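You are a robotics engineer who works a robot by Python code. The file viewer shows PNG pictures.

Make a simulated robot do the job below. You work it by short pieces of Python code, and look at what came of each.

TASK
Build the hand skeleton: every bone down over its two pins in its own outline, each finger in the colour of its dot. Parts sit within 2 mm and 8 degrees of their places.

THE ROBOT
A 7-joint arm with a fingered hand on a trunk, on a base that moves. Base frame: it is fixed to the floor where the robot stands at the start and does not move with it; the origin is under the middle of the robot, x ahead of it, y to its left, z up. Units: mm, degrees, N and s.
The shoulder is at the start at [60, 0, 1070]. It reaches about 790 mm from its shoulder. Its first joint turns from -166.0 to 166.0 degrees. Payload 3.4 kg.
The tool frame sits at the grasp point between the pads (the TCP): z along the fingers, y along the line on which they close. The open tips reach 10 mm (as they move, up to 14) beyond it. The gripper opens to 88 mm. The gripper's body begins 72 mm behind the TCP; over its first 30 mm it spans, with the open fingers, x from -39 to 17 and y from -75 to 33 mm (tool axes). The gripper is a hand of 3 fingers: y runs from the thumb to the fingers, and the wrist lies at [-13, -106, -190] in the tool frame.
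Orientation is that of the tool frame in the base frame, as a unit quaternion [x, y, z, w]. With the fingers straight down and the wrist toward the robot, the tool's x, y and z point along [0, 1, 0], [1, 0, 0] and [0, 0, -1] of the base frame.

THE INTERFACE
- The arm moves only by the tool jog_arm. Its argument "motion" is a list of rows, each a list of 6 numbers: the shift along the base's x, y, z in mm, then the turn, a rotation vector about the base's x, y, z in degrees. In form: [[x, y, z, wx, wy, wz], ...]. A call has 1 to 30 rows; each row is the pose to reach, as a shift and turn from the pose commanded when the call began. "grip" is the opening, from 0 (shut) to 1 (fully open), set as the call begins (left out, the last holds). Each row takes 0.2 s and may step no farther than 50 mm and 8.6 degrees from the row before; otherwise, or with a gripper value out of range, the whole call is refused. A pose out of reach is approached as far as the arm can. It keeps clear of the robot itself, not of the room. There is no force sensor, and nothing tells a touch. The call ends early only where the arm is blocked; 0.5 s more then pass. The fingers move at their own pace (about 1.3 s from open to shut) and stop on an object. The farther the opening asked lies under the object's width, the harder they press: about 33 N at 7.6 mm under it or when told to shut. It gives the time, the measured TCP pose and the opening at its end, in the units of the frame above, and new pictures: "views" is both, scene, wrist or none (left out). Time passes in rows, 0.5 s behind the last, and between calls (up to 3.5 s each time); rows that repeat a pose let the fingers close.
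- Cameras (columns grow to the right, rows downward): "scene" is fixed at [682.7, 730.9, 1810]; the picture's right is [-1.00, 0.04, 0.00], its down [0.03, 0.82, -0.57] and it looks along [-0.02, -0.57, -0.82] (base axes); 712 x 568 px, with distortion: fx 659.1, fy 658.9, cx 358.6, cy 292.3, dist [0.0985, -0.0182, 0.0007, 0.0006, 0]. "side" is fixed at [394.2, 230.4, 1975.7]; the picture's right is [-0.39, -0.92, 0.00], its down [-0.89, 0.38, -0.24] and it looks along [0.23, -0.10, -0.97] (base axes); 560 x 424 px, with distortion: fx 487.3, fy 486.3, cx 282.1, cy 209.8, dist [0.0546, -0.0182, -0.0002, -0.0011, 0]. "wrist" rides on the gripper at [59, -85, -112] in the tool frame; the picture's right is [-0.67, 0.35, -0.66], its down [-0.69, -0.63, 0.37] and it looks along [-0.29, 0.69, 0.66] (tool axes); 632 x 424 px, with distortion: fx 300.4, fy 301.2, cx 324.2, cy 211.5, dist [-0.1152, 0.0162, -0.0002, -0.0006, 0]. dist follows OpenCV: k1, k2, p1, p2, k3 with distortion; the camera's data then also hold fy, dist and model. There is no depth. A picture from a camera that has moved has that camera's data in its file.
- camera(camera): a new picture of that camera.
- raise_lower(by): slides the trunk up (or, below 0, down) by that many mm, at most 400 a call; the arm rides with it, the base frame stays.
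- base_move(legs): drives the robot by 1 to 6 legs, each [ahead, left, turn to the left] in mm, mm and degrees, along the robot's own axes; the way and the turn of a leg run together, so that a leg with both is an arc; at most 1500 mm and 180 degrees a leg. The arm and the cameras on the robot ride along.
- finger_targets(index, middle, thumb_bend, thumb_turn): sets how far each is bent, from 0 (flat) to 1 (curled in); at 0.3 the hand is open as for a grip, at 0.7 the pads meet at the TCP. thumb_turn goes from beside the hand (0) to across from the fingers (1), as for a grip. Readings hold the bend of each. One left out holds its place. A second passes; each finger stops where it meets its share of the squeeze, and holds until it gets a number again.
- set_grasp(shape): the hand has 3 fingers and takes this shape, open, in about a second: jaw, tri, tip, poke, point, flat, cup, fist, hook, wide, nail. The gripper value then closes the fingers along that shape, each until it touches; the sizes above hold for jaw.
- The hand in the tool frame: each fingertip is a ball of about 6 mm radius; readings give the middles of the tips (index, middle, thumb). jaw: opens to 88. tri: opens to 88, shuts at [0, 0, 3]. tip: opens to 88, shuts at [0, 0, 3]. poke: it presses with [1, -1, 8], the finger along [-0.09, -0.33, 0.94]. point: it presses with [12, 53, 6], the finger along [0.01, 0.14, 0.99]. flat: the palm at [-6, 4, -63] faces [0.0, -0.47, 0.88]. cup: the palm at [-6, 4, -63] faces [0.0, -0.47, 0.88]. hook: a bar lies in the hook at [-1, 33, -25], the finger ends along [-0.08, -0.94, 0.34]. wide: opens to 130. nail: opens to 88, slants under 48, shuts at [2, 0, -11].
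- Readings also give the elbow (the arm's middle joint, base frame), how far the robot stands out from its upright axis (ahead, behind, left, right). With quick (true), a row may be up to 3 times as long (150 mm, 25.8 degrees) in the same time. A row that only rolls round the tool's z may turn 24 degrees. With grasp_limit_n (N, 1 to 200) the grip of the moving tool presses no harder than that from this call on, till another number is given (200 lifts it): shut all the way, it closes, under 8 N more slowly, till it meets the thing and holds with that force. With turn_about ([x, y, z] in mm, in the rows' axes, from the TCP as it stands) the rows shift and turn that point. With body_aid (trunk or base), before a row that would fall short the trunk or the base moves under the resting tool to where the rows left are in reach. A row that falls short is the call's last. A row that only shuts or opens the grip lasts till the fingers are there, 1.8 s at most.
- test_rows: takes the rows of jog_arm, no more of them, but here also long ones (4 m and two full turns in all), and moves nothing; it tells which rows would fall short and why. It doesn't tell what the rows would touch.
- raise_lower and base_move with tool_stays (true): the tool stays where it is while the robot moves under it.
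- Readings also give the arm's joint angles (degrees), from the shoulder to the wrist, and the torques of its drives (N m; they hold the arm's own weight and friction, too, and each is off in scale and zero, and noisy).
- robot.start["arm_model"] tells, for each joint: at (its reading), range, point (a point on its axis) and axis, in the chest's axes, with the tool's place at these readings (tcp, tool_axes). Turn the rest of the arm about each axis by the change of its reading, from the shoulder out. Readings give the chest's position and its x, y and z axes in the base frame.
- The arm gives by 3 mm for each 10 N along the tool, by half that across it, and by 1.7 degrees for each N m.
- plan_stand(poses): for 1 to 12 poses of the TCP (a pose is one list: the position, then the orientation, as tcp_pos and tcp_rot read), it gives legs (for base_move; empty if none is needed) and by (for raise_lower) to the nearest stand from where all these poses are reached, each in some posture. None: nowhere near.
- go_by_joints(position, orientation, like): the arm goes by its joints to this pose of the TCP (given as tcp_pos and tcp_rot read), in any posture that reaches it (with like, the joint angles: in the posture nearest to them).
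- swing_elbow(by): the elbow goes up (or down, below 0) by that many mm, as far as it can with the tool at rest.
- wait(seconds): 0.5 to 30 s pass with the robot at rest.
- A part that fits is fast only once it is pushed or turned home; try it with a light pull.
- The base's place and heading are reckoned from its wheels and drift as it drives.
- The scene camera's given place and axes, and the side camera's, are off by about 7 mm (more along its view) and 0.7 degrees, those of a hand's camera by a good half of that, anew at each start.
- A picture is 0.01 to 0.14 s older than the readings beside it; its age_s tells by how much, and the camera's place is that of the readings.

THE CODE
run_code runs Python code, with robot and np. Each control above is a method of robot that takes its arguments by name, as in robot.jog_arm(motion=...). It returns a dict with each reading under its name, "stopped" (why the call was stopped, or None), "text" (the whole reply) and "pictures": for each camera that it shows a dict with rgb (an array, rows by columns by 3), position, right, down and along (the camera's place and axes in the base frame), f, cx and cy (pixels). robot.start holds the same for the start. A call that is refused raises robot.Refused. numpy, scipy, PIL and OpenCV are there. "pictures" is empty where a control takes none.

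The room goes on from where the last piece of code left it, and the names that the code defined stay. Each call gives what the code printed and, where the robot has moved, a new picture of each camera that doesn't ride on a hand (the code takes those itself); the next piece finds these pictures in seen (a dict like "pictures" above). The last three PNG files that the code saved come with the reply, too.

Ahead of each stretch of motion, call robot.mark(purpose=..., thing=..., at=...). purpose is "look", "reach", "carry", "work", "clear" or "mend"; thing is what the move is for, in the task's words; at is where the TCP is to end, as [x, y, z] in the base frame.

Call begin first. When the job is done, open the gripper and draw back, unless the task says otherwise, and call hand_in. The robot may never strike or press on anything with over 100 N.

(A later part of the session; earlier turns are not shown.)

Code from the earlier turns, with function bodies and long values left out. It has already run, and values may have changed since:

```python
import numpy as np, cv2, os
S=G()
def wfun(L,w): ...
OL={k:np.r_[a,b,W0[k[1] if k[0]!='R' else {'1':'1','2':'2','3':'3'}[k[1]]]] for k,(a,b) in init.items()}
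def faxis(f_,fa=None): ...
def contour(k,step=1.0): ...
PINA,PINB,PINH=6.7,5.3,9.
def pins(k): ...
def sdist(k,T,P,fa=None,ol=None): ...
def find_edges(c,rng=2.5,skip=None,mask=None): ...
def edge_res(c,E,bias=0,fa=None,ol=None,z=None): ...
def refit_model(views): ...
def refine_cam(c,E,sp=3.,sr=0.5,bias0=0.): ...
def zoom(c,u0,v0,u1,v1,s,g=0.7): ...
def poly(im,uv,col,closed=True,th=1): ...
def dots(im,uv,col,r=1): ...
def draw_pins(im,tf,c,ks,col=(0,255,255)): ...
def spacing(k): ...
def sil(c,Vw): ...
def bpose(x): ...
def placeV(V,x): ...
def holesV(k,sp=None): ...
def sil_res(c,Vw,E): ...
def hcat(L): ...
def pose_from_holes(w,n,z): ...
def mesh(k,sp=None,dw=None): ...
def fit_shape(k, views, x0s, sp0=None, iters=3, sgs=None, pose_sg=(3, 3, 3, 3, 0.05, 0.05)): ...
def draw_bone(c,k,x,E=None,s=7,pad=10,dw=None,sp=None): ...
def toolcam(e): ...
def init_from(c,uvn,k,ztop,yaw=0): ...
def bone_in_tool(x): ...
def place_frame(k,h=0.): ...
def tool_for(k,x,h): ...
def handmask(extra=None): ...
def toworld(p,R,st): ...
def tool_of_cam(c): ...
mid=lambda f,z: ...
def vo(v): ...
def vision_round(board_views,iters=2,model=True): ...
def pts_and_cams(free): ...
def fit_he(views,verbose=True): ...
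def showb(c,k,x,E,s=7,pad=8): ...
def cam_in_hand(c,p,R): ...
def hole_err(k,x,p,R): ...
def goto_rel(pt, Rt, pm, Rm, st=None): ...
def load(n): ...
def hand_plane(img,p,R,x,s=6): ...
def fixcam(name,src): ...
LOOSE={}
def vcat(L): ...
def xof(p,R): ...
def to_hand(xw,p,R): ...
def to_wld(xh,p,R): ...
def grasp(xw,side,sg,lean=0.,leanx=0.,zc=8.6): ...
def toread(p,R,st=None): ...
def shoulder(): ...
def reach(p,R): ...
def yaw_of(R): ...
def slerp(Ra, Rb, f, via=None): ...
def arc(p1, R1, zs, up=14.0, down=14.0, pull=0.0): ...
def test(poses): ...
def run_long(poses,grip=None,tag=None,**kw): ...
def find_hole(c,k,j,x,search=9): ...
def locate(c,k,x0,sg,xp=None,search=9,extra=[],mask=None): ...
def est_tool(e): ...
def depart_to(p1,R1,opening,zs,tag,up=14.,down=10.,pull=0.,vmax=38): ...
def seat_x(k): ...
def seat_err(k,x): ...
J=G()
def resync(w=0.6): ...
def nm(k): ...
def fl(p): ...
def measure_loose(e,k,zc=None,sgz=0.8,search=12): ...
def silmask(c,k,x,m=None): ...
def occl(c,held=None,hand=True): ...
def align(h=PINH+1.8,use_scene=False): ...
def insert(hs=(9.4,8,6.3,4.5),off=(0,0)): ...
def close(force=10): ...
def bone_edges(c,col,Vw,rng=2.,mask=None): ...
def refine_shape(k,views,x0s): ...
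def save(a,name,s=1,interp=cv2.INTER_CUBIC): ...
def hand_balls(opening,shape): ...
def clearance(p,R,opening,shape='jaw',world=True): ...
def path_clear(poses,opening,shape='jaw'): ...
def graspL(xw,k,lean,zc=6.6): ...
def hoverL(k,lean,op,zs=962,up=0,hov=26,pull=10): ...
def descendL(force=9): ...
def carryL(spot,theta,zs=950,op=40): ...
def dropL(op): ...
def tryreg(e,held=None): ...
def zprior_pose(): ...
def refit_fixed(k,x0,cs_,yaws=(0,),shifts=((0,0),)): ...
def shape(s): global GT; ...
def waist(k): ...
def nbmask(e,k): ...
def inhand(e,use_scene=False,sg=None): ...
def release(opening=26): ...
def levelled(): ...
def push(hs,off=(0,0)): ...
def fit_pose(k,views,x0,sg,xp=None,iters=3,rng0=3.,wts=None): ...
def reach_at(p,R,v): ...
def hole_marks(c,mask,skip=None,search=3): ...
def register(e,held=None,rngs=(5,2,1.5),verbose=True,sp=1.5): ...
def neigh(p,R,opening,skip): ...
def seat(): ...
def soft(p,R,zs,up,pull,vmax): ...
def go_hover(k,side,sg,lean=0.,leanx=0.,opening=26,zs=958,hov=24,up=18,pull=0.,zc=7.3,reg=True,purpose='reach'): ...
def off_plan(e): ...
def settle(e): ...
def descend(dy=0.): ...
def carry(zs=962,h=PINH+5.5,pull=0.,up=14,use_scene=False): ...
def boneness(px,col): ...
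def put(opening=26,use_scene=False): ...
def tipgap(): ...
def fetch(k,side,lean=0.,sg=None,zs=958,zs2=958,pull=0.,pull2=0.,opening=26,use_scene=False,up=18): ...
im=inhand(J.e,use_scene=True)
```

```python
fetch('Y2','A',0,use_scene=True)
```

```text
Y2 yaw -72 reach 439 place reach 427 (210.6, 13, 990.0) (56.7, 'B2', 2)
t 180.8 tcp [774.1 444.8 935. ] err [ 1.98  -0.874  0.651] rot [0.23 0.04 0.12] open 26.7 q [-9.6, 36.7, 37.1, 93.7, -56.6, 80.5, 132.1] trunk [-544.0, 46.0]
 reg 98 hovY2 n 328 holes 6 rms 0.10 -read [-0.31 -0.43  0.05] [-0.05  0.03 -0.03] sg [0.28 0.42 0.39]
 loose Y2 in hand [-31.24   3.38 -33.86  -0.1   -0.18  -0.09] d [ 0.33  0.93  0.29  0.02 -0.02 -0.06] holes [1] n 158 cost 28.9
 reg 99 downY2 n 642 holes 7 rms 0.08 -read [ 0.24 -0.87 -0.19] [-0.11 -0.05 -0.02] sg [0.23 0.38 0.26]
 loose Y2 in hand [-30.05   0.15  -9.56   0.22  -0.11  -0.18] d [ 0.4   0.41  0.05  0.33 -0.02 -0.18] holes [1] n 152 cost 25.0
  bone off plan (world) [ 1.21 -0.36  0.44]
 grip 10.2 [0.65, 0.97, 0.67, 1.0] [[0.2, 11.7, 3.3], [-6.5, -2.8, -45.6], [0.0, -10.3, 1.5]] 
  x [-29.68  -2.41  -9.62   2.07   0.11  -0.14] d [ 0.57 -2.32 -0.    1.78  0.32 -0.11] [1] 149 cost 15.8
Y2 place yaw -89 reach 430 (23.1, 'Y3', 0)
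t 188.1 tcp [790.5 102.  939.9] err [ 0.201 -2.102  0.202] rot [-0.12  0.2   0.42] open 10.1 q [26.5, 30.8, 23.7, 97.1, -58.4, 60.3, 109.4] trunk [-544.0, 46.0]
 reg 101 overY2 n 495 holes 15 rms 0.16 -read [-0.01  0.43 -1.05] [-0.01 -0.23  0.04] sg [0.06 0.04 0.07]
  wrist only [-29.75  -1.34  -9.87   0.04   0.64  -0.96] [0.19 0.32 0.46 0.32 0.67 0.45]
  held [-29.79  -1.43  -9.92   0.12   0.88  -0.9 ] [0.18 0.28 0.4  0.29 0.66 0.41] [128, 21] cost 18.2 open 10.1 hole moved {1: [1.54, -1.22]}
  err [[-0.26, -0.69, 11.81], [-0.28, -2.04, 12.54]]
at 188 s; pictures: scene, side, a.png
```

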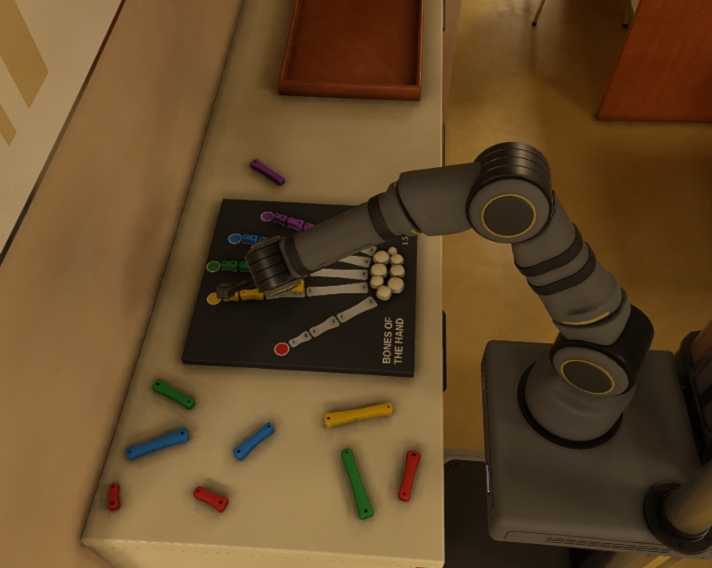

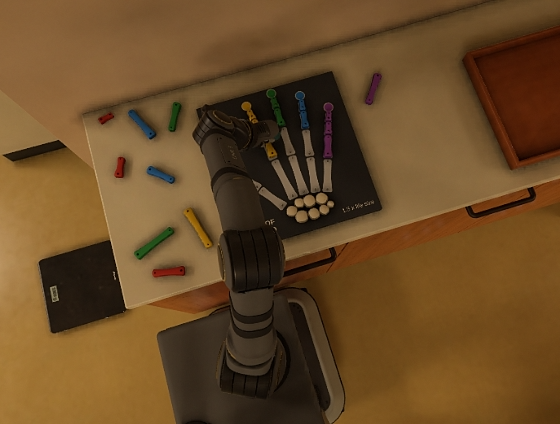

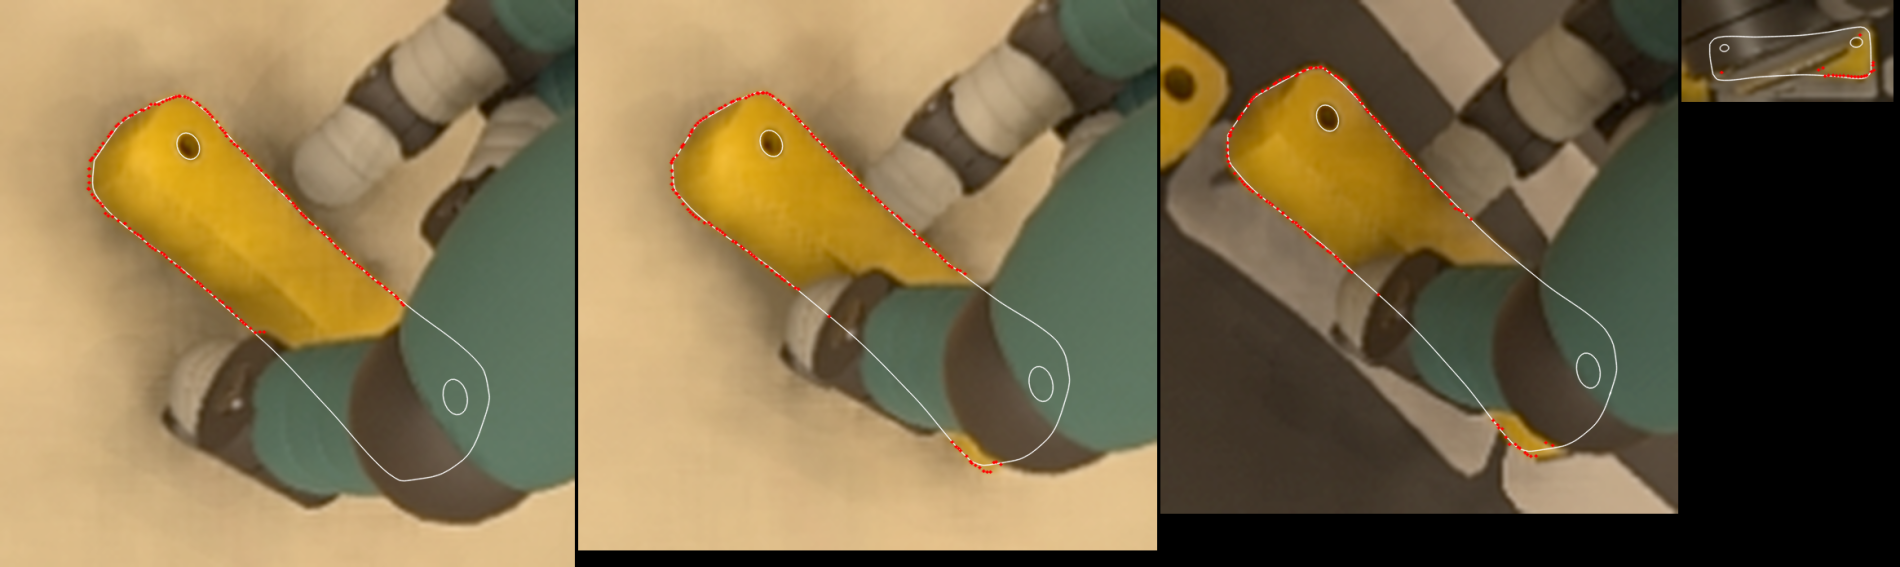

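```python
save(put(),'b.png')
```

```text
reg 102 alignY2 n 484 holes 15 rms 0.16 -read [-0.02  0.03  0.2 ] [-0.01 -0.13 -0.01] sg [0.06 0.04 0.07]
  held [-29.75  -1.    -9.75  -0.36   0.54  -0.84] [0.19 0.28 0.42 0.29 0.67 0.43] [135] cost 20.4 open 10.1 hole moved {1: [-0.0, -0.0]}
  err [[-0.26, 1.36, 11.01], [-0.27, 0.51, 11.22]]
 reg 103 insY2 n 488 holes 15 rms 0.14 -read [-0.78  0.18 -0.35] [ 0.03 -0.08  0.13] sg [0.05 0.04 0.07]
  tool would give [[-0.72, -0.41, 6.03], [-0.72, -0.32, 5.8]] torq [0.47, -10.37, 0.85, -4.61, -0.46, -0.02, 0.04]
  held [-30.02  -0.62  -8.94  -0.79   1.15   0.26] [0.19 0.25 0.38 0.27 0.67 0.41] [130] cost 18.5 open 10.1 hole moved {1: [0.03, -0.03]}
  err [[-0.98, -0.03, 6.85], [-0.99, -0.34, 5.62]]
 reg 104 pushY2 n 460 holes 14 rms 0.13 -read [-0.23  0.21 -0.06] [ 0.02 -0.18  0.12] sg [0.06 0.05 0.07]
  tool would give [[0.0, 0.66, 2.33], [0.0, 0.74, 2.41]] torq [-0.72, -9.88, 1.77, -4.7, -0.19, -0.37, 0.04]
  held [-29.99  -1.28  -9.14  -0.26   0.91  -0.21] [0.36 0.42 0.62 0.42 0.82 0.61] [106] cost 11.8 open 10.1 hole moved {1: [0.31, -0.25]}
  err [[0.0, 0.1, 2.82], [0.0, 0.67, 2.96]]
 reg 105 seatY2 n 464 holes 13 rms 0.14 -read [-1.19  0.72  0.81] [ 0.03 -0.12  0.05] sg [0.06 0.05 0.07]
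  held [-30.16  -1.54  -9.84   0.06   1.04  -0.91] [0.27 0.29 0.43 0.38 0.69 0.57] [103] cost 16.6 open 10.1 hole moved {1: [0.42, 0.44]}
  err [[0.04, -0.47, 0.07], [0.03, 0.43, 0.84]]
 reg 106 relY2 n 458 holes 13 rms 0.15 -read [-0.46  0.85 -0.12] [ 0.04 -0.09  0.08] sg [0.06 0.05 0.08]
  free fit [[-0.06, -0.24, 0.28], [-0.07, 0.11, 0.76]] [ 0.4 -0.5] cost 12.8 96
  seated fit [[-0.42, -0.43, -0.0], [-0.42, -0.52, 0.0]] cost 14.9 101 [1]
at 193 s; pictures: scene, side, b.png
```

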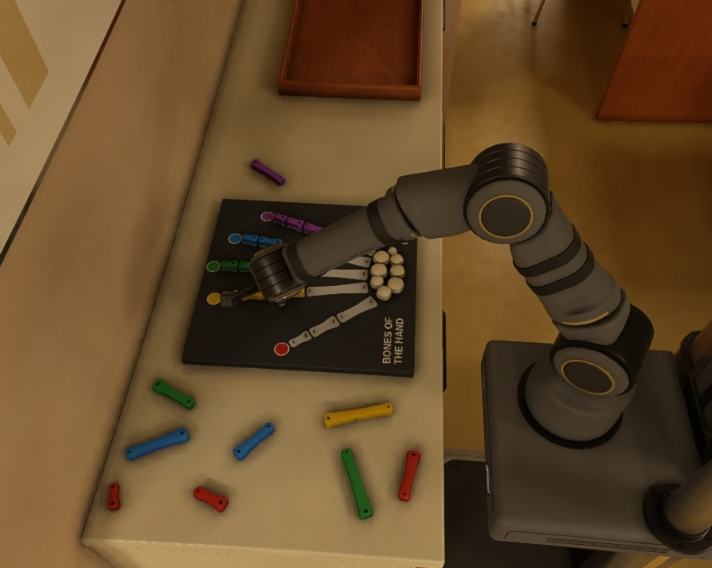

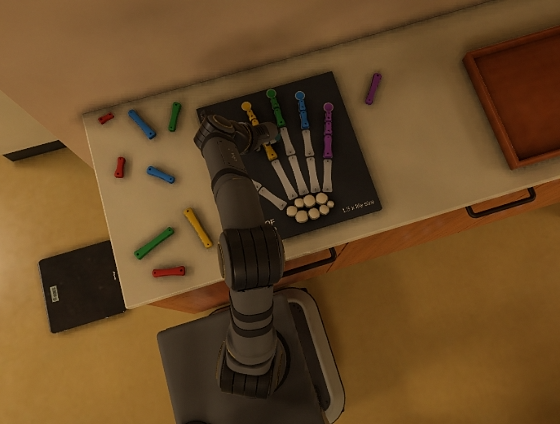

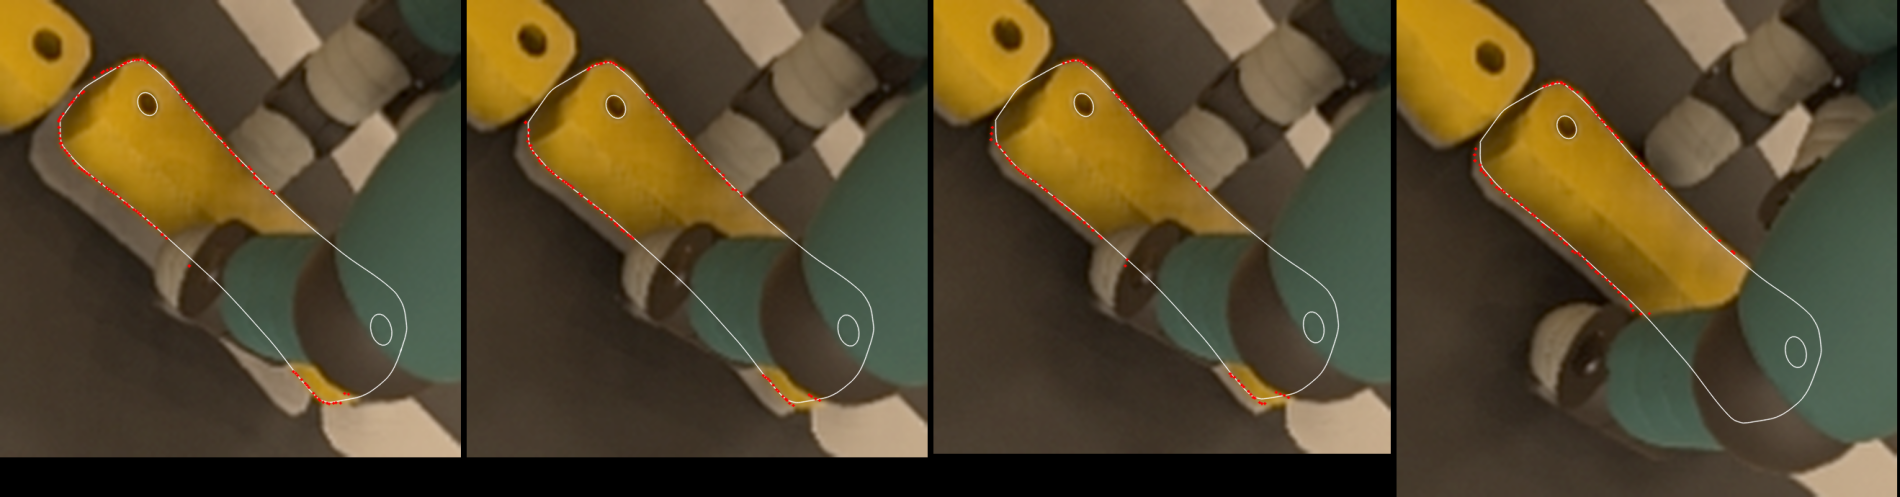

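```python
def com(k):
    L=OL[k][1]-OL[k][0]; u=np.linspace(0,L,200); w=wfun(L,OL[k][2:])(u); return float((u*w).sum()/w.sum()-PINA)
for k in LOOSE: print(k,round(com(k),1),round(waist(k),1),end=' | ')
print()
def gsg(k): return 0.5*(com(k)+waist(k))
fetch('B1','A',10,sg=gsg('B1'),use_scene=True,pull2=20)
```

```text
B1 34.4 41.1 | B2 25.0 29.8 | G1 40.2 51.6 | G2 27.1 32.9 | P1 31.5 36.8 | R1 26.3 31.3 | R2 16.3 18.7 | R3 9.9 11.3 | Y1 42.3 49.0 | 
B1 yaw -71 reach 538 place reach 350 (39.1, 13, 987.0) (35.3, 'G2', 6)
t 196.3 tcp [960.2 352.2 934. ] err [ 1.966 -1.192 -0.31 ] rot [0.32 0.15 0.15] open 25.9 q [-6.6, 58.3, 27.6, 53.4, -64.1, 71.3, 110.2] trunk [-544.0, 46.0]
 reg 107 hovB1 n 0 holes 3 rms 0.00 -read [-1.2  -0.11 -0.26] [ 0.    0.01 -0.  ] sg [0.32 0.3  0.69]
 no reg AssertionError()
 loose B1 in hand [-42.44   1.43 -26.45  -0.18  -0.28   9.93] d [ 1.32 -0.27  0.24 -0.03  0.1  -0.01] holes [1] n 208 cost 20.4
 reg 108 downB1 n 0 holes 3 rms 0.00 -read [-1.57 -0.   -0.36] [ 0.  0. -0.] sg [0.33 0.32 0.66]
 no reg AssertionError()
 loose B1 in hand [-38.34   1.56  -2.38  -0.02   0.37  10.07] d [ 1.68 -0.81  0.22  0.14  0.11 -0.07] holes [1] n 201 cost 20.0
  bone off plan (world) [-0.22  0.46  0.82]
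 grip 11.7 [0.66, 0.96, 0.65, 1.0] [[-0.6, 9.9, 3.3], [-7.9, -3.3, -44.2], [0.0, -12.4, 1.4]] 
  x [-38.42  -0.25  -2.12   0.49   0.68  10.34] d [-0.05 -1.52  0.26  0.47  0.42  0.21] [1] 218 cost 18.4
B1 place yaw -105 reach 350 (25.4, 'P2', 1)
t 203.4 tcp [687.5  31.1 939.8] err [ 0.871 -0.194  0.67 ] rot [ 0.05 -0.03  0.31] open 11.5 q [33.5, 15.0, 13.2, 119.3, -59.9, 45.0, 125.3] trunk [-544.0, 46.0]
 reg 110 overB1 n 919 holes 12 rms 0.21 -read [-0.16  0.84 -0.65] [-0.11 -0.09 -0.01] sg [0.02 0.02 0.05]
  wrist only [-38.01  -0.46  -2.31   0.9    1.04   9.54] [0.09 0.13 0.2  0.23 0.63 0.34]
  held [-38.03  -0.48  -2.32   0.88   1.03   9.58] [0.08 0.12 0.19 0.22 0.63 0.32] [214, 69] cost 16.3 open 11.5 hole moved {1: [-0.01, -0.69]}
  err [[0.04, 0.95, 13.93], [0.03, 1.91, 15.15]]
at 203 s; pictures: scene, side, a.png
```

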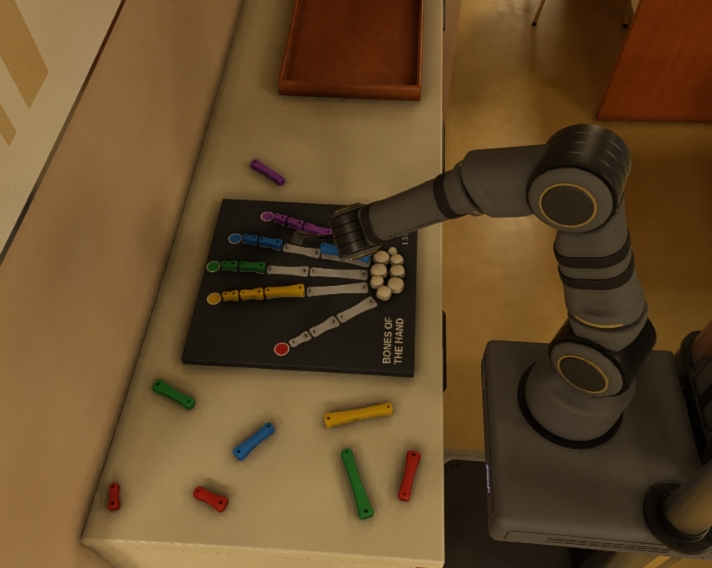

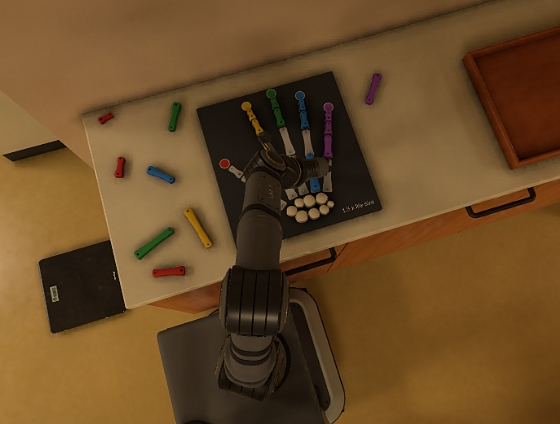

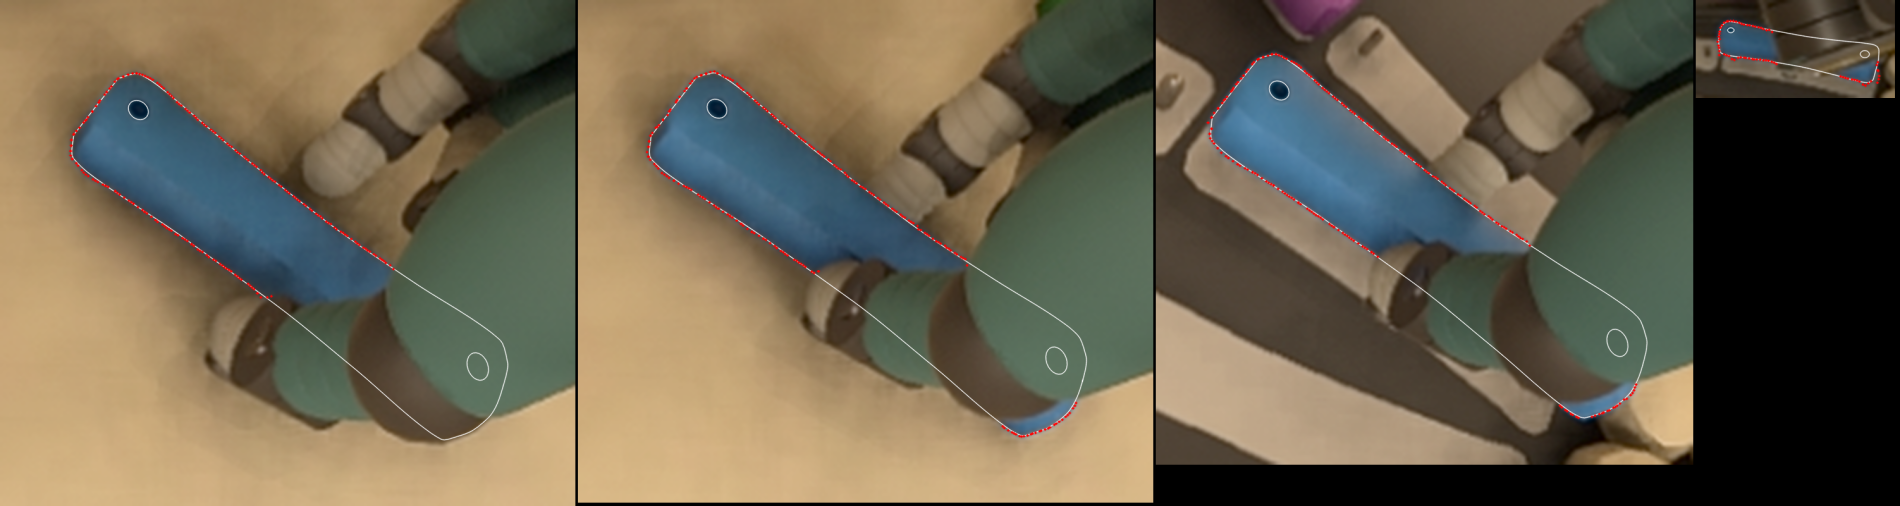

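```python
save(put(),'b.png')
```

```text
reg 111 alignB1 n 886 holes 11 rms 0.22 -read [ 0.    0.25 -0.18] [-0.09 -0.06 -0.07] sg [0.02 0.02 0.05]
  held [-38.01  -0.45  -2.22   0.88   1.1    9.63] [0.09 0.12 0.2  0.23 0.63 0.34] [217] cost 18.8 open 11.5 hole moved {1: [-0.02, 0.01]}
  err [[0.73, 0.1, 11.43], [0.73, -0.2, 11.33]]
 reg 112 insB1 n 877 holes 11 rms 0.21 -read [ 0.6  -0.43 -0.38] [-0.1  -0.09 -0.  ] sg [0.02 0.02 0.04]
  tool would give [[-0.46, 0.16, 3.33], [-0.46, -0.14, 3.2]] torq [0.14, -8.2, 0.47, -4.82, -0.34, 0.07, 0.04]
  held [-38.01  -0.38  -2.16   0.63   1.    10.09] [0.11 0.13 0.21 0.25 0.63 0.38] [218] cost 23.5 open 10.6 hole moved {1: [-0.19, 0.05]}
  err [[-0.47, 0.23, 3.39], [-0.47, -0.39, 2.68]]
 reg 113 seatB1 n 864 holes 11 rms 0.21 -read [-0.52 -0.36 -0.  ] [-0.06 -0.04 -0.02] sg [0.02 0.02 0.04]
  held [-37.94  -0.33  -1.95   0.54   0.81  10.55] [0.11 0.13 0.2  0.26 0.63 0.39] [218] cost 23.8 open 10.6 hole moved {1: [-0.45, 0.17]}
  err [[-0.52, 0.35, 1.06], [-0.53, -0.42, -0.18]]
 reg 114 relB1 n 854 holes 11 rms 0.21 -read [-0.54 -0.3   0.05] [-0.03 -0.04 -0.01] sg [0.02 0.02 0.04]
  free fit [[-0.34, -0.63, -0.26], [-0.35, -0.38, 0.84]] [-0.  -0.9] cost 22.3 215
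  seated fit [[-0.52, -0.42, -0.0], [-0.52, -0.96, 0.0]] cost 24.1 214 [1]
at 207 s; pictures: scene, side, b.png
```

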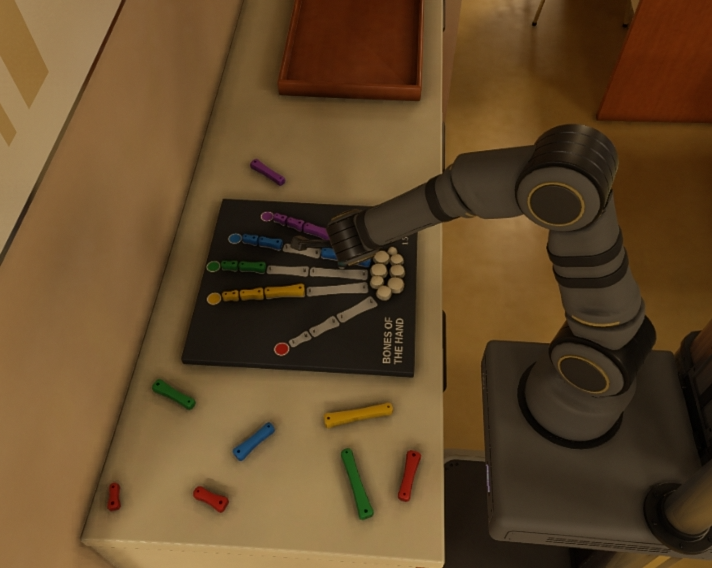

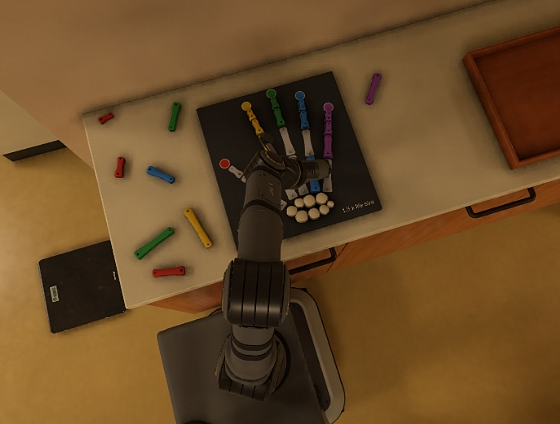

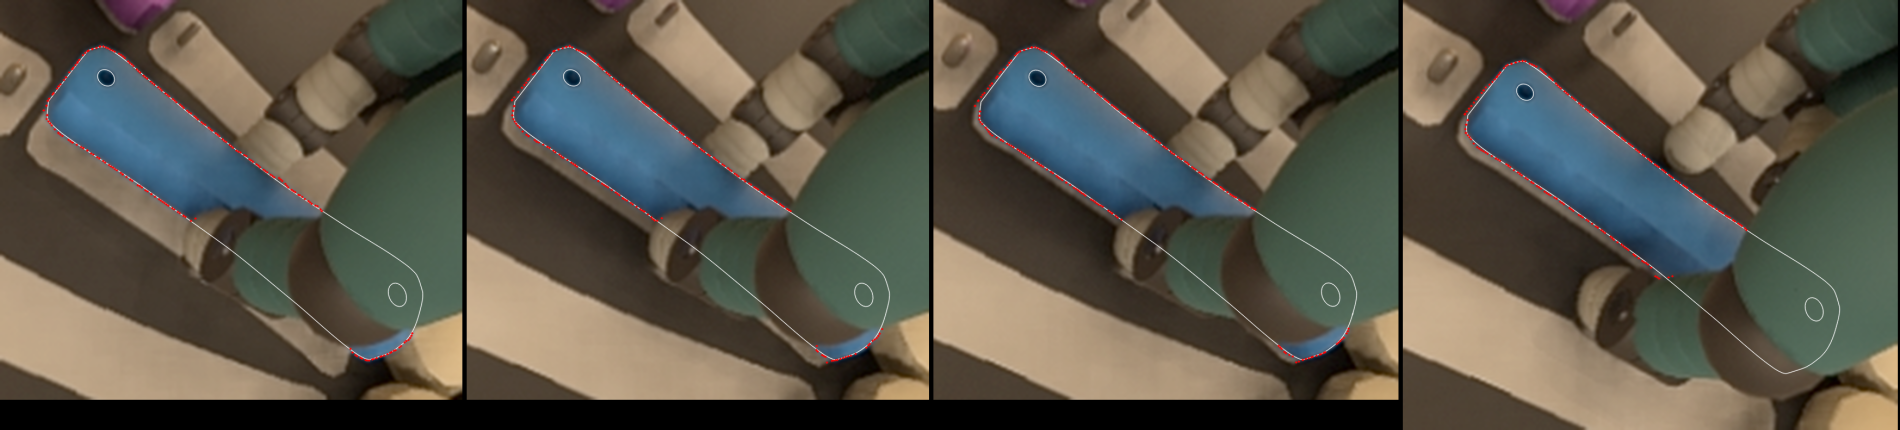

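```python
fetch('B2','B',6,sg=gsg('B2'),use_scene=True)
```

```text
B2 yaw -48 reach 418 place reach 540 (160.3, 3, 990.0) (70.7, 'R2', 4)
t 210.4 tcp [819.8 354.  934.8] err [-0.836  1.545  0.465] rot [ 0.02 -0.09  0.05] open 27.5 q [4.9, 32.3, 35.9, 99.8, -65.5, 63.1, 103.0] trunk [-544.0, 46.0]
 reg 115 hovB2 n 213 holes 5 rms 0.07 -read [ 0.81  0.15 -0.45] [0.03 0.01 0.03] sg [0.23 0.25 0.32]
 loose B2 in hand [ 29.58  -0.43 -30.19 179.93  -0.15   6.14] d [ 0.03  0.21  0.46 -0.04 -0.09  0.12] holes [0] n 162 cost 11.4
 reg 116 downB2 n 0 holes 4 rms 0.00 -read [-0.11 -0.85 -0.19] [ 0.02  0.   -0.05] sg [0.33 0.36 0.49]
 no reg AssertionError()
 loose B2 in hand [ 27.39   1.51  -6.8  179.87  -0.23   6.17] d [ 0.76  0.72  0.64 -0.03 -0.08  0.14] holes [0] n 172 cost 15.2
  bone off plan (world) [-0.82  0.01  0.18]
 grip 7.3 [0.64, 0.93, 0.67, 1.0] [[1.1, 11.4, 3.6], [-7.1, -2.9, -39.9], [1.0, -12.1, 3.9]] 
  x [ 27.59  -0.06  -7.43 180.66  -0.21   5.84] d [ 0.5  -0.98 -0.02  0.79 -0.09 -0.19] [0] 168 cost 7.7
B2 place yaw 74 reach 542 (10.8, 'P2', 4)
t 217.4 tcp [762.   10.7 939.3] err [ 0.514 -1.063 -1.046] rot [-0.22 -0.11  0.11] open 9.0 q [69.9, 77.7, 80.3, 52.9, -36.8, 90.3, -100.4] trunk [-544.0, 46.0]
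 reg 118 overB2 n 1047 holes 8 rms 0.14 -read [ 0.7   0.49 -0.12] [-0.01 -0.05 -0.12] sg [0.03 0.02 0.05]
  wrist only [ 27.77  -0.5   -6.9  180.07  -1.38   6.35] [0.16 0.34 0.46 0.37 0.6  0.42]
  held [ 27.97   0.01  -6.19 179.94  -1.31   6.19] [0.08 0.14 0.17 0.24 0.59 0.27] [157, 46] cost 10.6 open 9.0 hole moved {0: [1.12, -1.42]}
  err [[0.46, 0.32, 13.38], [0.45, -0.4, 13.29]]
at 217 s; pictures: scene, side, a.png
```

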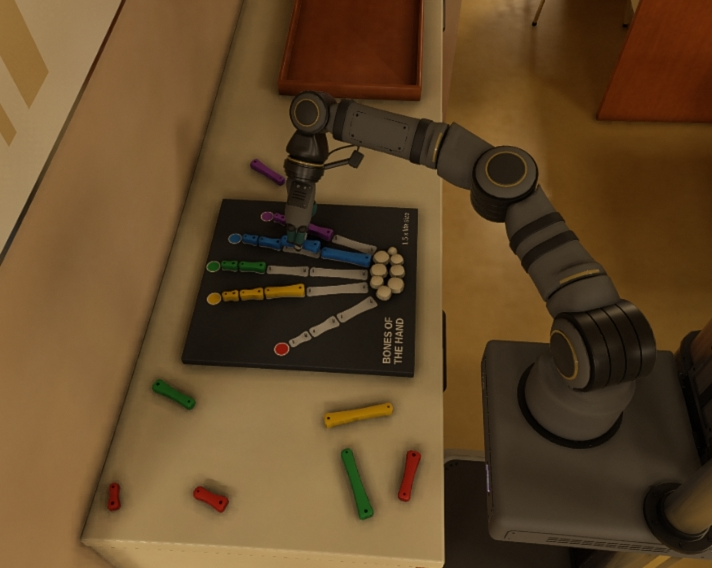

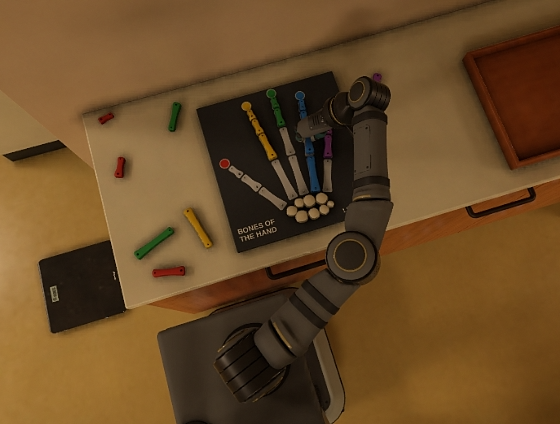

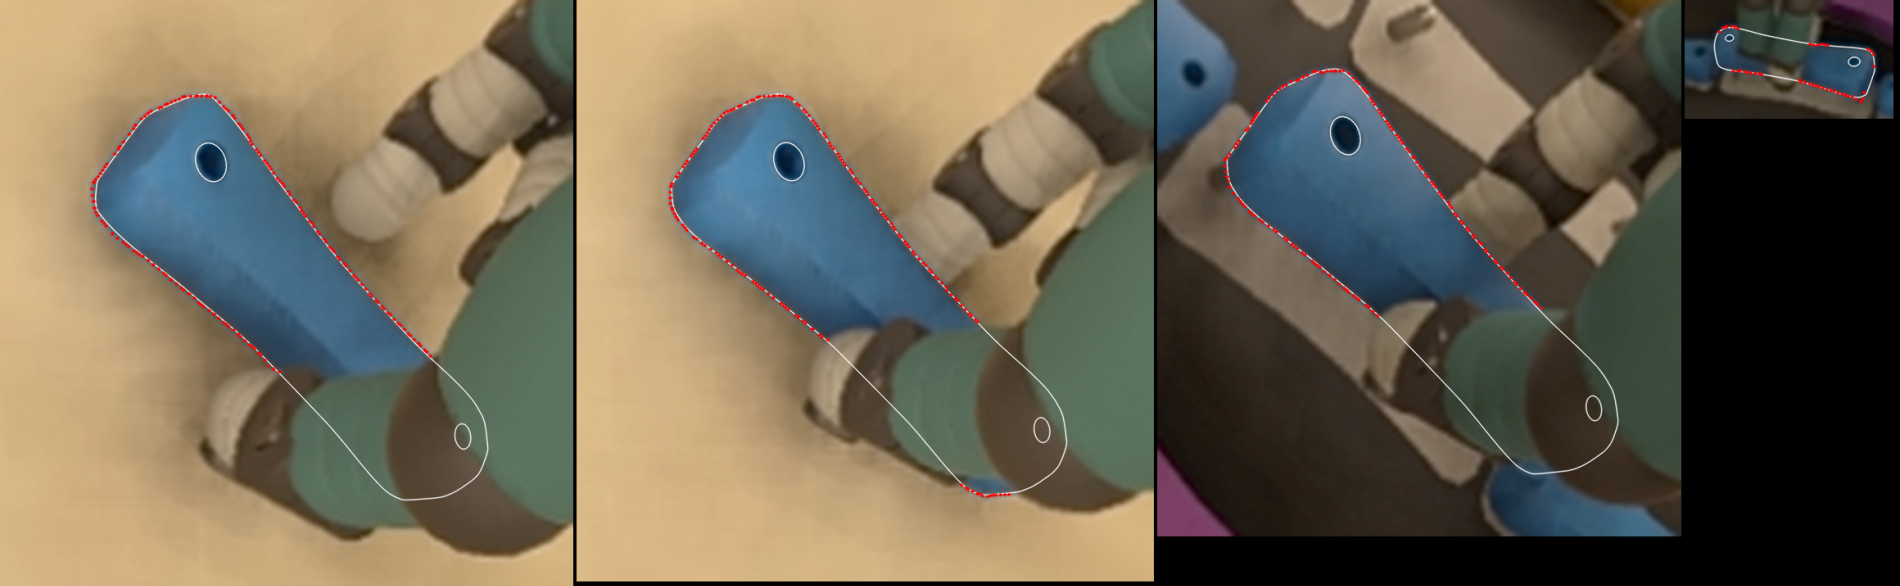

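```python
save(put(opening=24),'b.png')
```

```text
reg 119 insB2 n 988 holes 9 rms 0.15 -read [ 0.52  0.32 -0.13] [ 0.07 -0.06 -0.05] sg [0.02 0.03 0.05]
  tool would give [[-0.93, 0.23, 5.82], [-0.93, 0.47, 5.5]] torq [1.13, -13.38, 4.67, -1.19, 0.46, 0.11, 0.06]
  held [ 27.67  -0.54  -7.17 180.13  -1.33   5.84] [0.19 0.36 0.48 0.42 0.61 0.54] [144] cost 14.6 open 9.0 hole moved {0: [-0.29, 0.07]}
  err [[-0.53, 0.8, 4.9], [-0.53, 1.2, 4.91]]
 reg 120 seatB2 n 972 holes 9 rms 0.15 -read [-0.06  0.13 -0.16] [-0.01 -0.04 -0.03] sg [0.02 0.03 0.05]
  held [ 28.03  -1.1   -6.33 179.96  -0.6    7.46] [0.21 0.37 0.5  0.38 0.61 0.51] [139] cost 17.2 open 9.0 hole moved {0: [1.27, -0.95]}
  err [[-0.18, 0.08, 1.07], [-0.2, 0.34, -0.45]]
 reg 121 relB2 n 983 holes 9 rms 0.14 -read [-0.64  0.98 -0.27] [ 0.   -0.04 -0.03] sg [0.02 0.03 0.05]
  free fit [[-0.09, -0.46, 0.87], [-0.09, -0.13, 0.16]] [0.2 0.8] cost 28.9 142
  seated fit [[0.43, 0.22, 0.0], [0.43, -0.04, -0.0]] cost 26.4 137 [0]
at 221 s; pictures: scene, side, b.png
```

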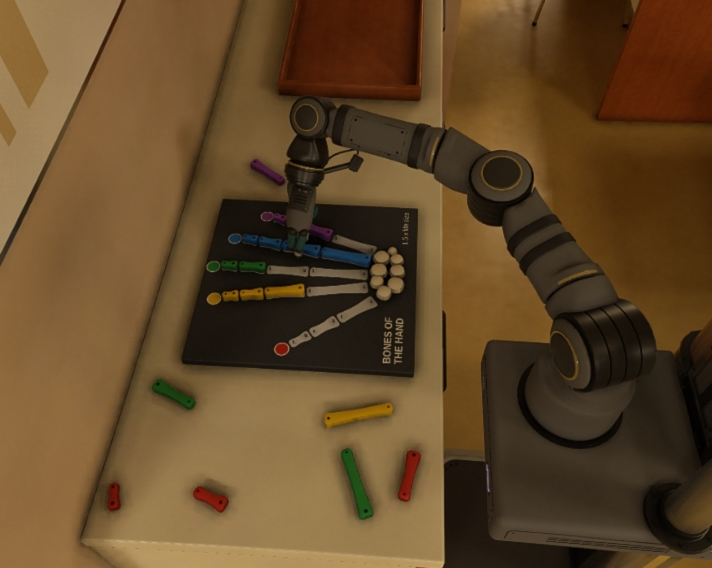

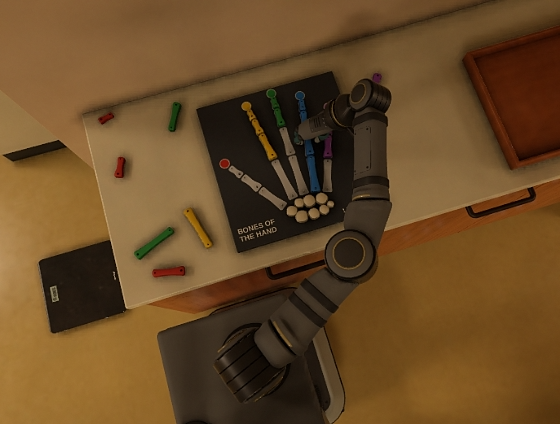

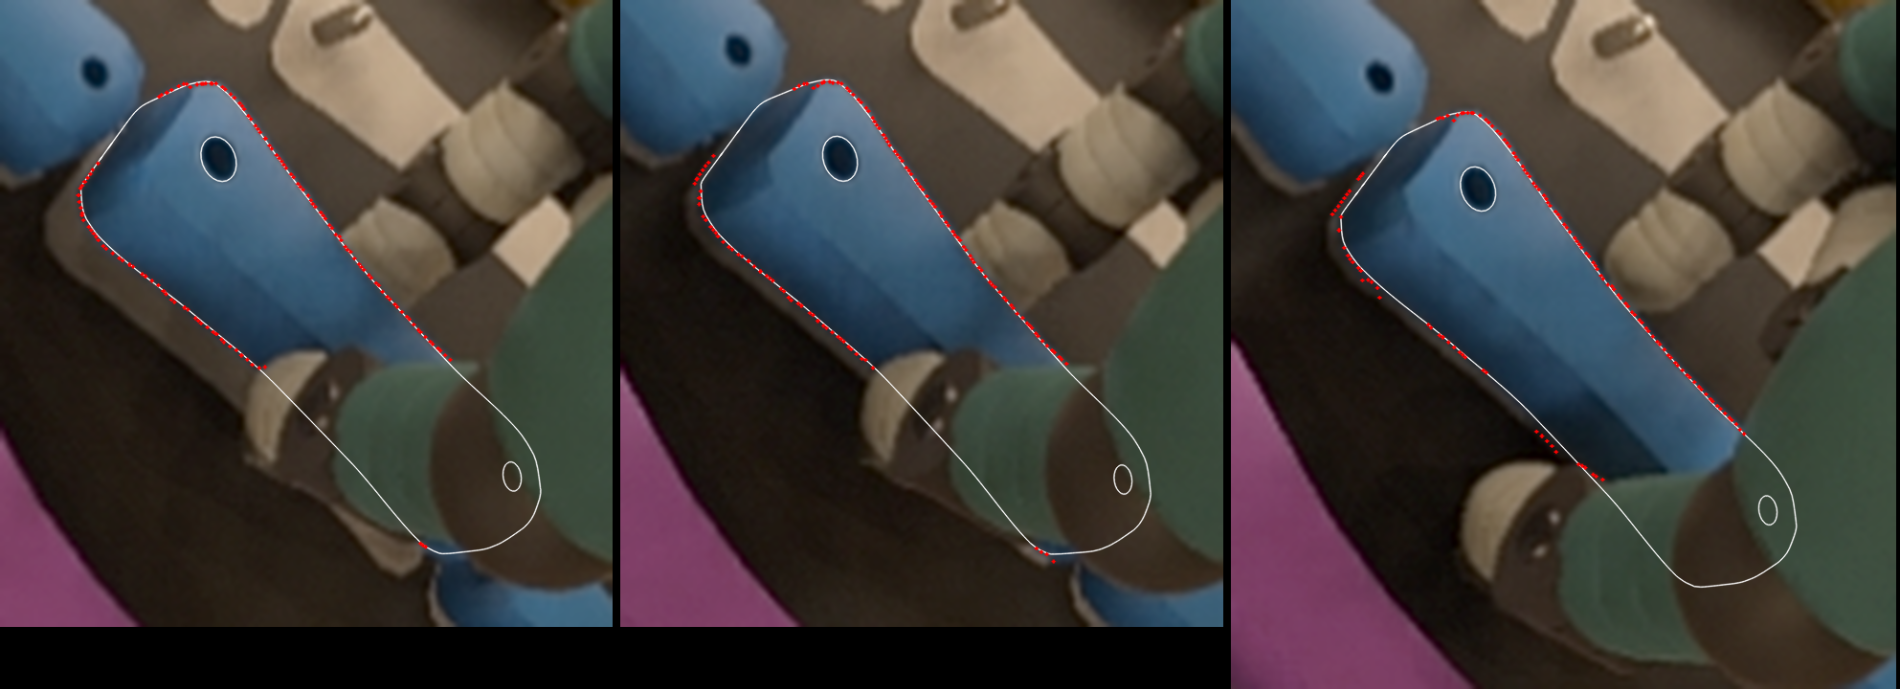

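```python
for k in LOOSE:
    L=OL[k][1]-OL[k][0]; w=wfun(L,OL[k][2:]); print(k,'L %.1f'%L,'halfw at grip %.1f'%w(gsg(k)+PINA),'max %.1f'%w(np.linspace(0,L,50)).max())
```

```text
G1 L 97.6 halfw at grip 8.3 max 10.8
G2 L 70.8 halfw at grip 7.9 max 10.7
P1 L 79.5 halfw at grip 8.2 max 11.0
R1 L 68.8 halfw at grip 8.2 max 11.2
R2 L 48.1 halfw at grip 7.9 max 10.9
R3 L 34.7 halfw at grip 6.3 max 8.8
Y1 L 101.6 halfw at grip 8.2 max 11.3
at 221 s; pictures: none, as the robot has not moved
```

```python
fetch('R2','B',0,sg=gsg('R2'),use_scene=True,opening=28)
```

```text
R2 yaw 63 reach 480 place reach 481 (110.6, 9, 990.0) (94.2, 'R3', 6)
t 224.8 tcp [874.4 432.6 935.1] err [ 0.434 -2.007  0.751] rot [-0.2   0.16 -0.03] open 25.8 q [32.5, 65.4, 72.6, 79.6, -39.6, 47.8, -38.8] trunk [-544.0, 46.0]
 reg 122 hovR2 n 0 holes 2 rms 0.00 -read [-0.38 -0.98 -0.04] [-0.01 -0.01  0.  ] sg [0.63 0.4  0.6 ]
 no reg AssertionError()
 loose R2 in hand [ 18.48  -1.24 -33.7  179.74   0.17   0.06] d [ 0.28 -0.78  0.4  -0.24 -0.09  0.1 ] holes [0] n 140 cost 10.0
 reg 123 downR2 n 0 holes 1 rms 0.00 -read [-0.17 -0.78 -0.14] [ 0.    0.01 -0.01] sg [1.18 0.52 0.62]
 no reg AssertionError()
 loose R2 in hand [ 16.19   2.43  -9.82 179.51  -0.56   0.42] d [ 0.43 -0.72  0.53 -0.47 -0.09  0.12] holes [0] n 138 cost 14.0
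  bone off plan (world) [ 0.5  -1.97 -0.06]
 grip 13.6 [0.64, 0.97, 0.65, 1.0] [[0.5, 11.3, 3.6], [-7.0, -2.8, -45.6], [0.0, -9.7, 1.6]] 
  x [ 15.95  -2.53 -10.11 178.94  -1.05   0.47] d [ 0.02 -4.5   0.13 -0.93 -0.57  0.15] [0] 123 cost 9.0
R2 place yaw 121 reach 486 (34.7, 'Y2', 4)
t 231.5 tcp [721.9 166.7 941.6] err [0.447 0.151 1.255] rot [ 0.24  0.02 -0.01] open 13.1 q [64.7, 75.9, 85.0, 77.4, -39.8, 103.5, -111.6] trunk [-544.0, 46.0]
 reg 125 overR2 n 660 holes 0 rms 0.20 -read [ 0.44  0.37 -0.48] [-0.09 -0.06 -0.07] sg [0.03 0.02 0.04]
  wrist only [ 16.25  -1.9   -9.72 179.81  -1.46   1.2 ] [0.19 0.32 0.44 0.46 0.62 0.47]
  held [ 16.63  -1.11  -8.61 179.38  -1.37   0.75] [0.14 0.21 0.28 0.41 0.62 0.43] [122, 32] cost 7.6 open 13.1 hole moved {0: [-0.33, 0.43]}
  err [[0.31, -1.35, 15.65], [0.31, -1.13, 15.53]]
at 232 s; pictures: scene, side, a.png
```

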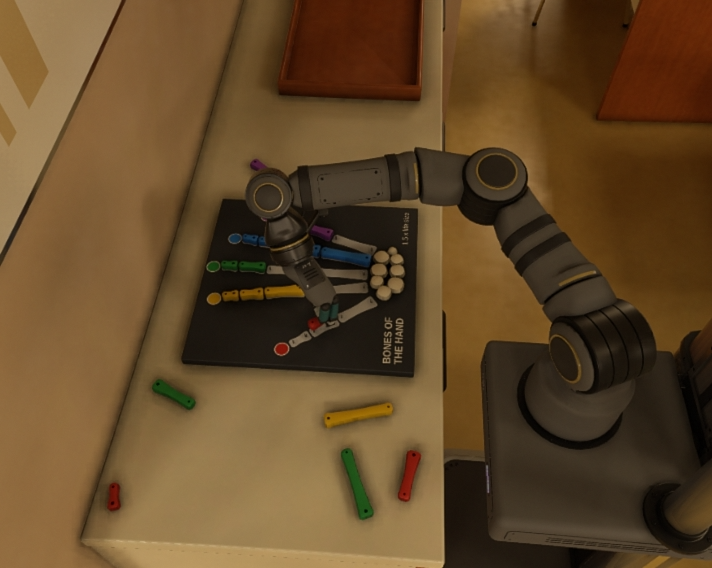

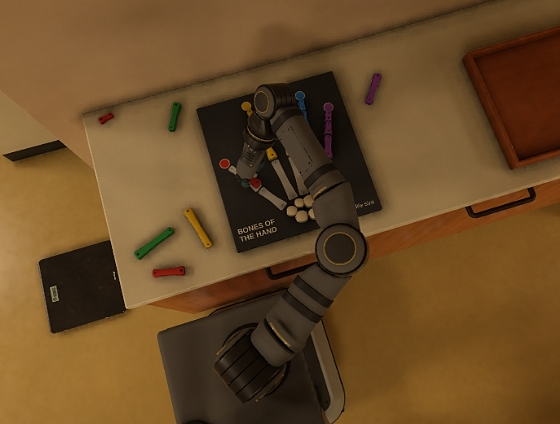

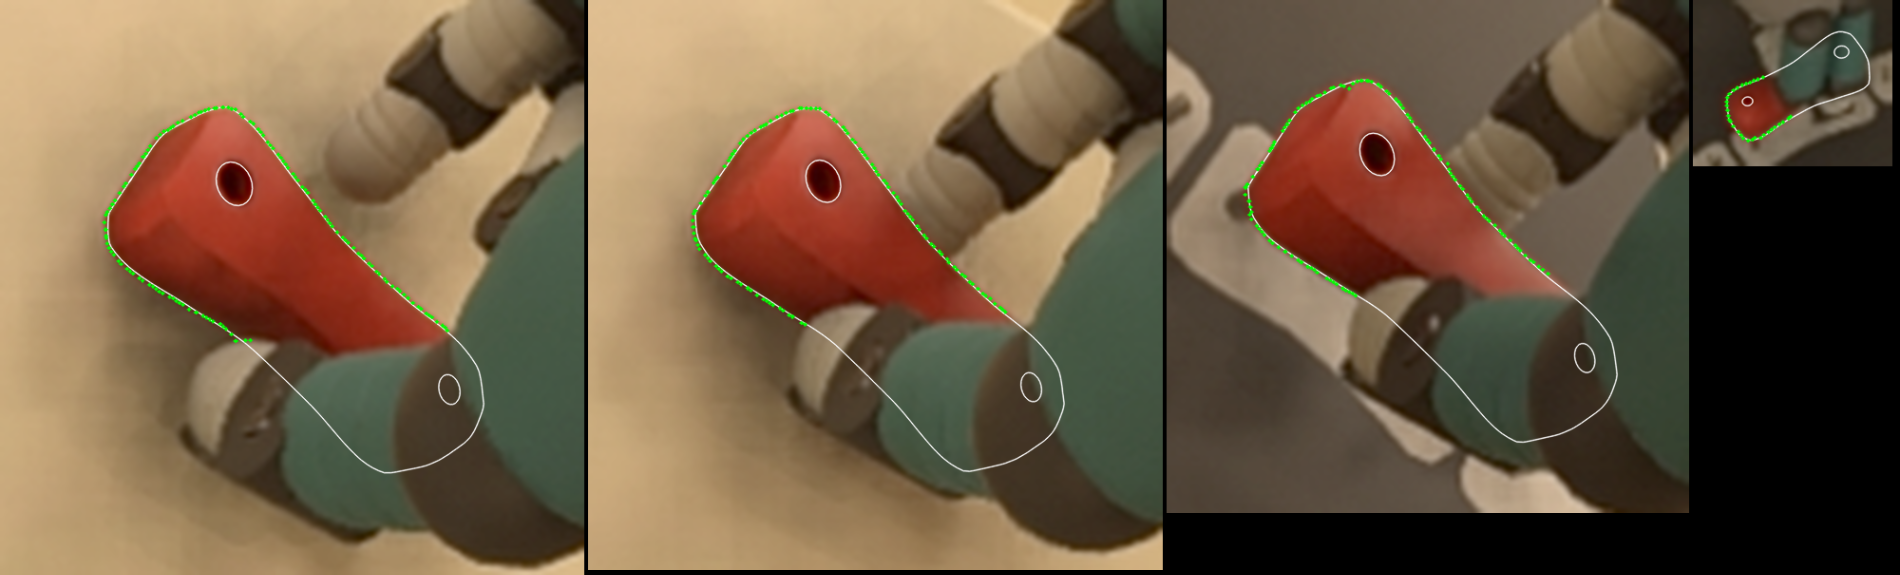

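```python
J.xh=0.5*(J.xh+np.array([16.25,-1.9,-9.72,179.81,-1.46,1.2])); J.xp=J.xh.copy(); J.err=hole_err('R2',J.xh,*J.e['tool']); print(J.err.round(2))
save(put(opening=28),'b.png')
```

```text
[[ 0.5  -0.94 15.1 ]
 [ 0.5  -0.58 14.85]]
 reg 126 alignR2 n 644 holes 0 rms 0.23 -read [ 0.3   0.08 -1.54] [-0.1  -0.   -0.12] sg [0.03 0.02 0.04]
  held [ 16.45  -1.42  -9.08 179.55  -1.47   0.76] [0.19 0.32 0.44 0.45 0.62 0.46] [121] cost 7.0 open 13.1 hole moved {0: [-0.03, -0.02]}
  err [[-0.2, -0.38, 9.91], [-0.2, -0.3, 10.13]]
 reg 127 insR2 n 620 holes 0 rms 0.21 -read [ 0.03 -0.03 -1.12] [-0.08 -0.08 -0.02] sg [0.03 0.01 0.04]
  tool would give [[0.3, -0.19, 4.81], [0.3, -0.09, 4.81]] torq [0.94, -11.05, 5.35, -1.99, 0.05, 0.03, -0.06]
  held [ 16.44  -1.94  -9.05 178.85  -1.42   0.85] [0.2  0.33 0.44 0.47 0.63 0.48] [120] cost 7.4 open 13.1 hole moved {0: [0.5, -0.67]}
  err [[0.3, 0.33, 4.86], [0.3, 0.0, 4.79]]
 reg 128 seatR2 n 599 holes 0 rms 0.23 -read [-0.05  0.35  0.02] [-0.07 -0.05 -0.01] sg [0.03 0.01 0.04]
  held [ 16.53  -1.62  -9.05 179.3   -1.75   0.9 ] [0.2  0.33 0.45 0.49 0.63 0.5 ] [120] cost 9.3 open 13.0 hole moved {0: [-0.29, 0.24]}
  err [[-0.19, 0.36, -0.02], [-0.19, 0.31, -0.16]]
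 reg 129 relR2 n 599 holes 0 rms 0.23 -read [ 0.64  0.42 -0.61] [-0.07 -0.08  0.02] sg [0.03 0.01 0.04]
  free fit [[-0.39, 0.56, 0.48], [-0.39, 0.19, 0.7]] [-0.3 -0.3] cost 13.1 155
  seated fit [[-0.24, 0.97, -0.0], [-0.24, 0.72, 0.0]] cost 14.3 155 [0]
at 236 s; pictures: scene, side, b.png
```

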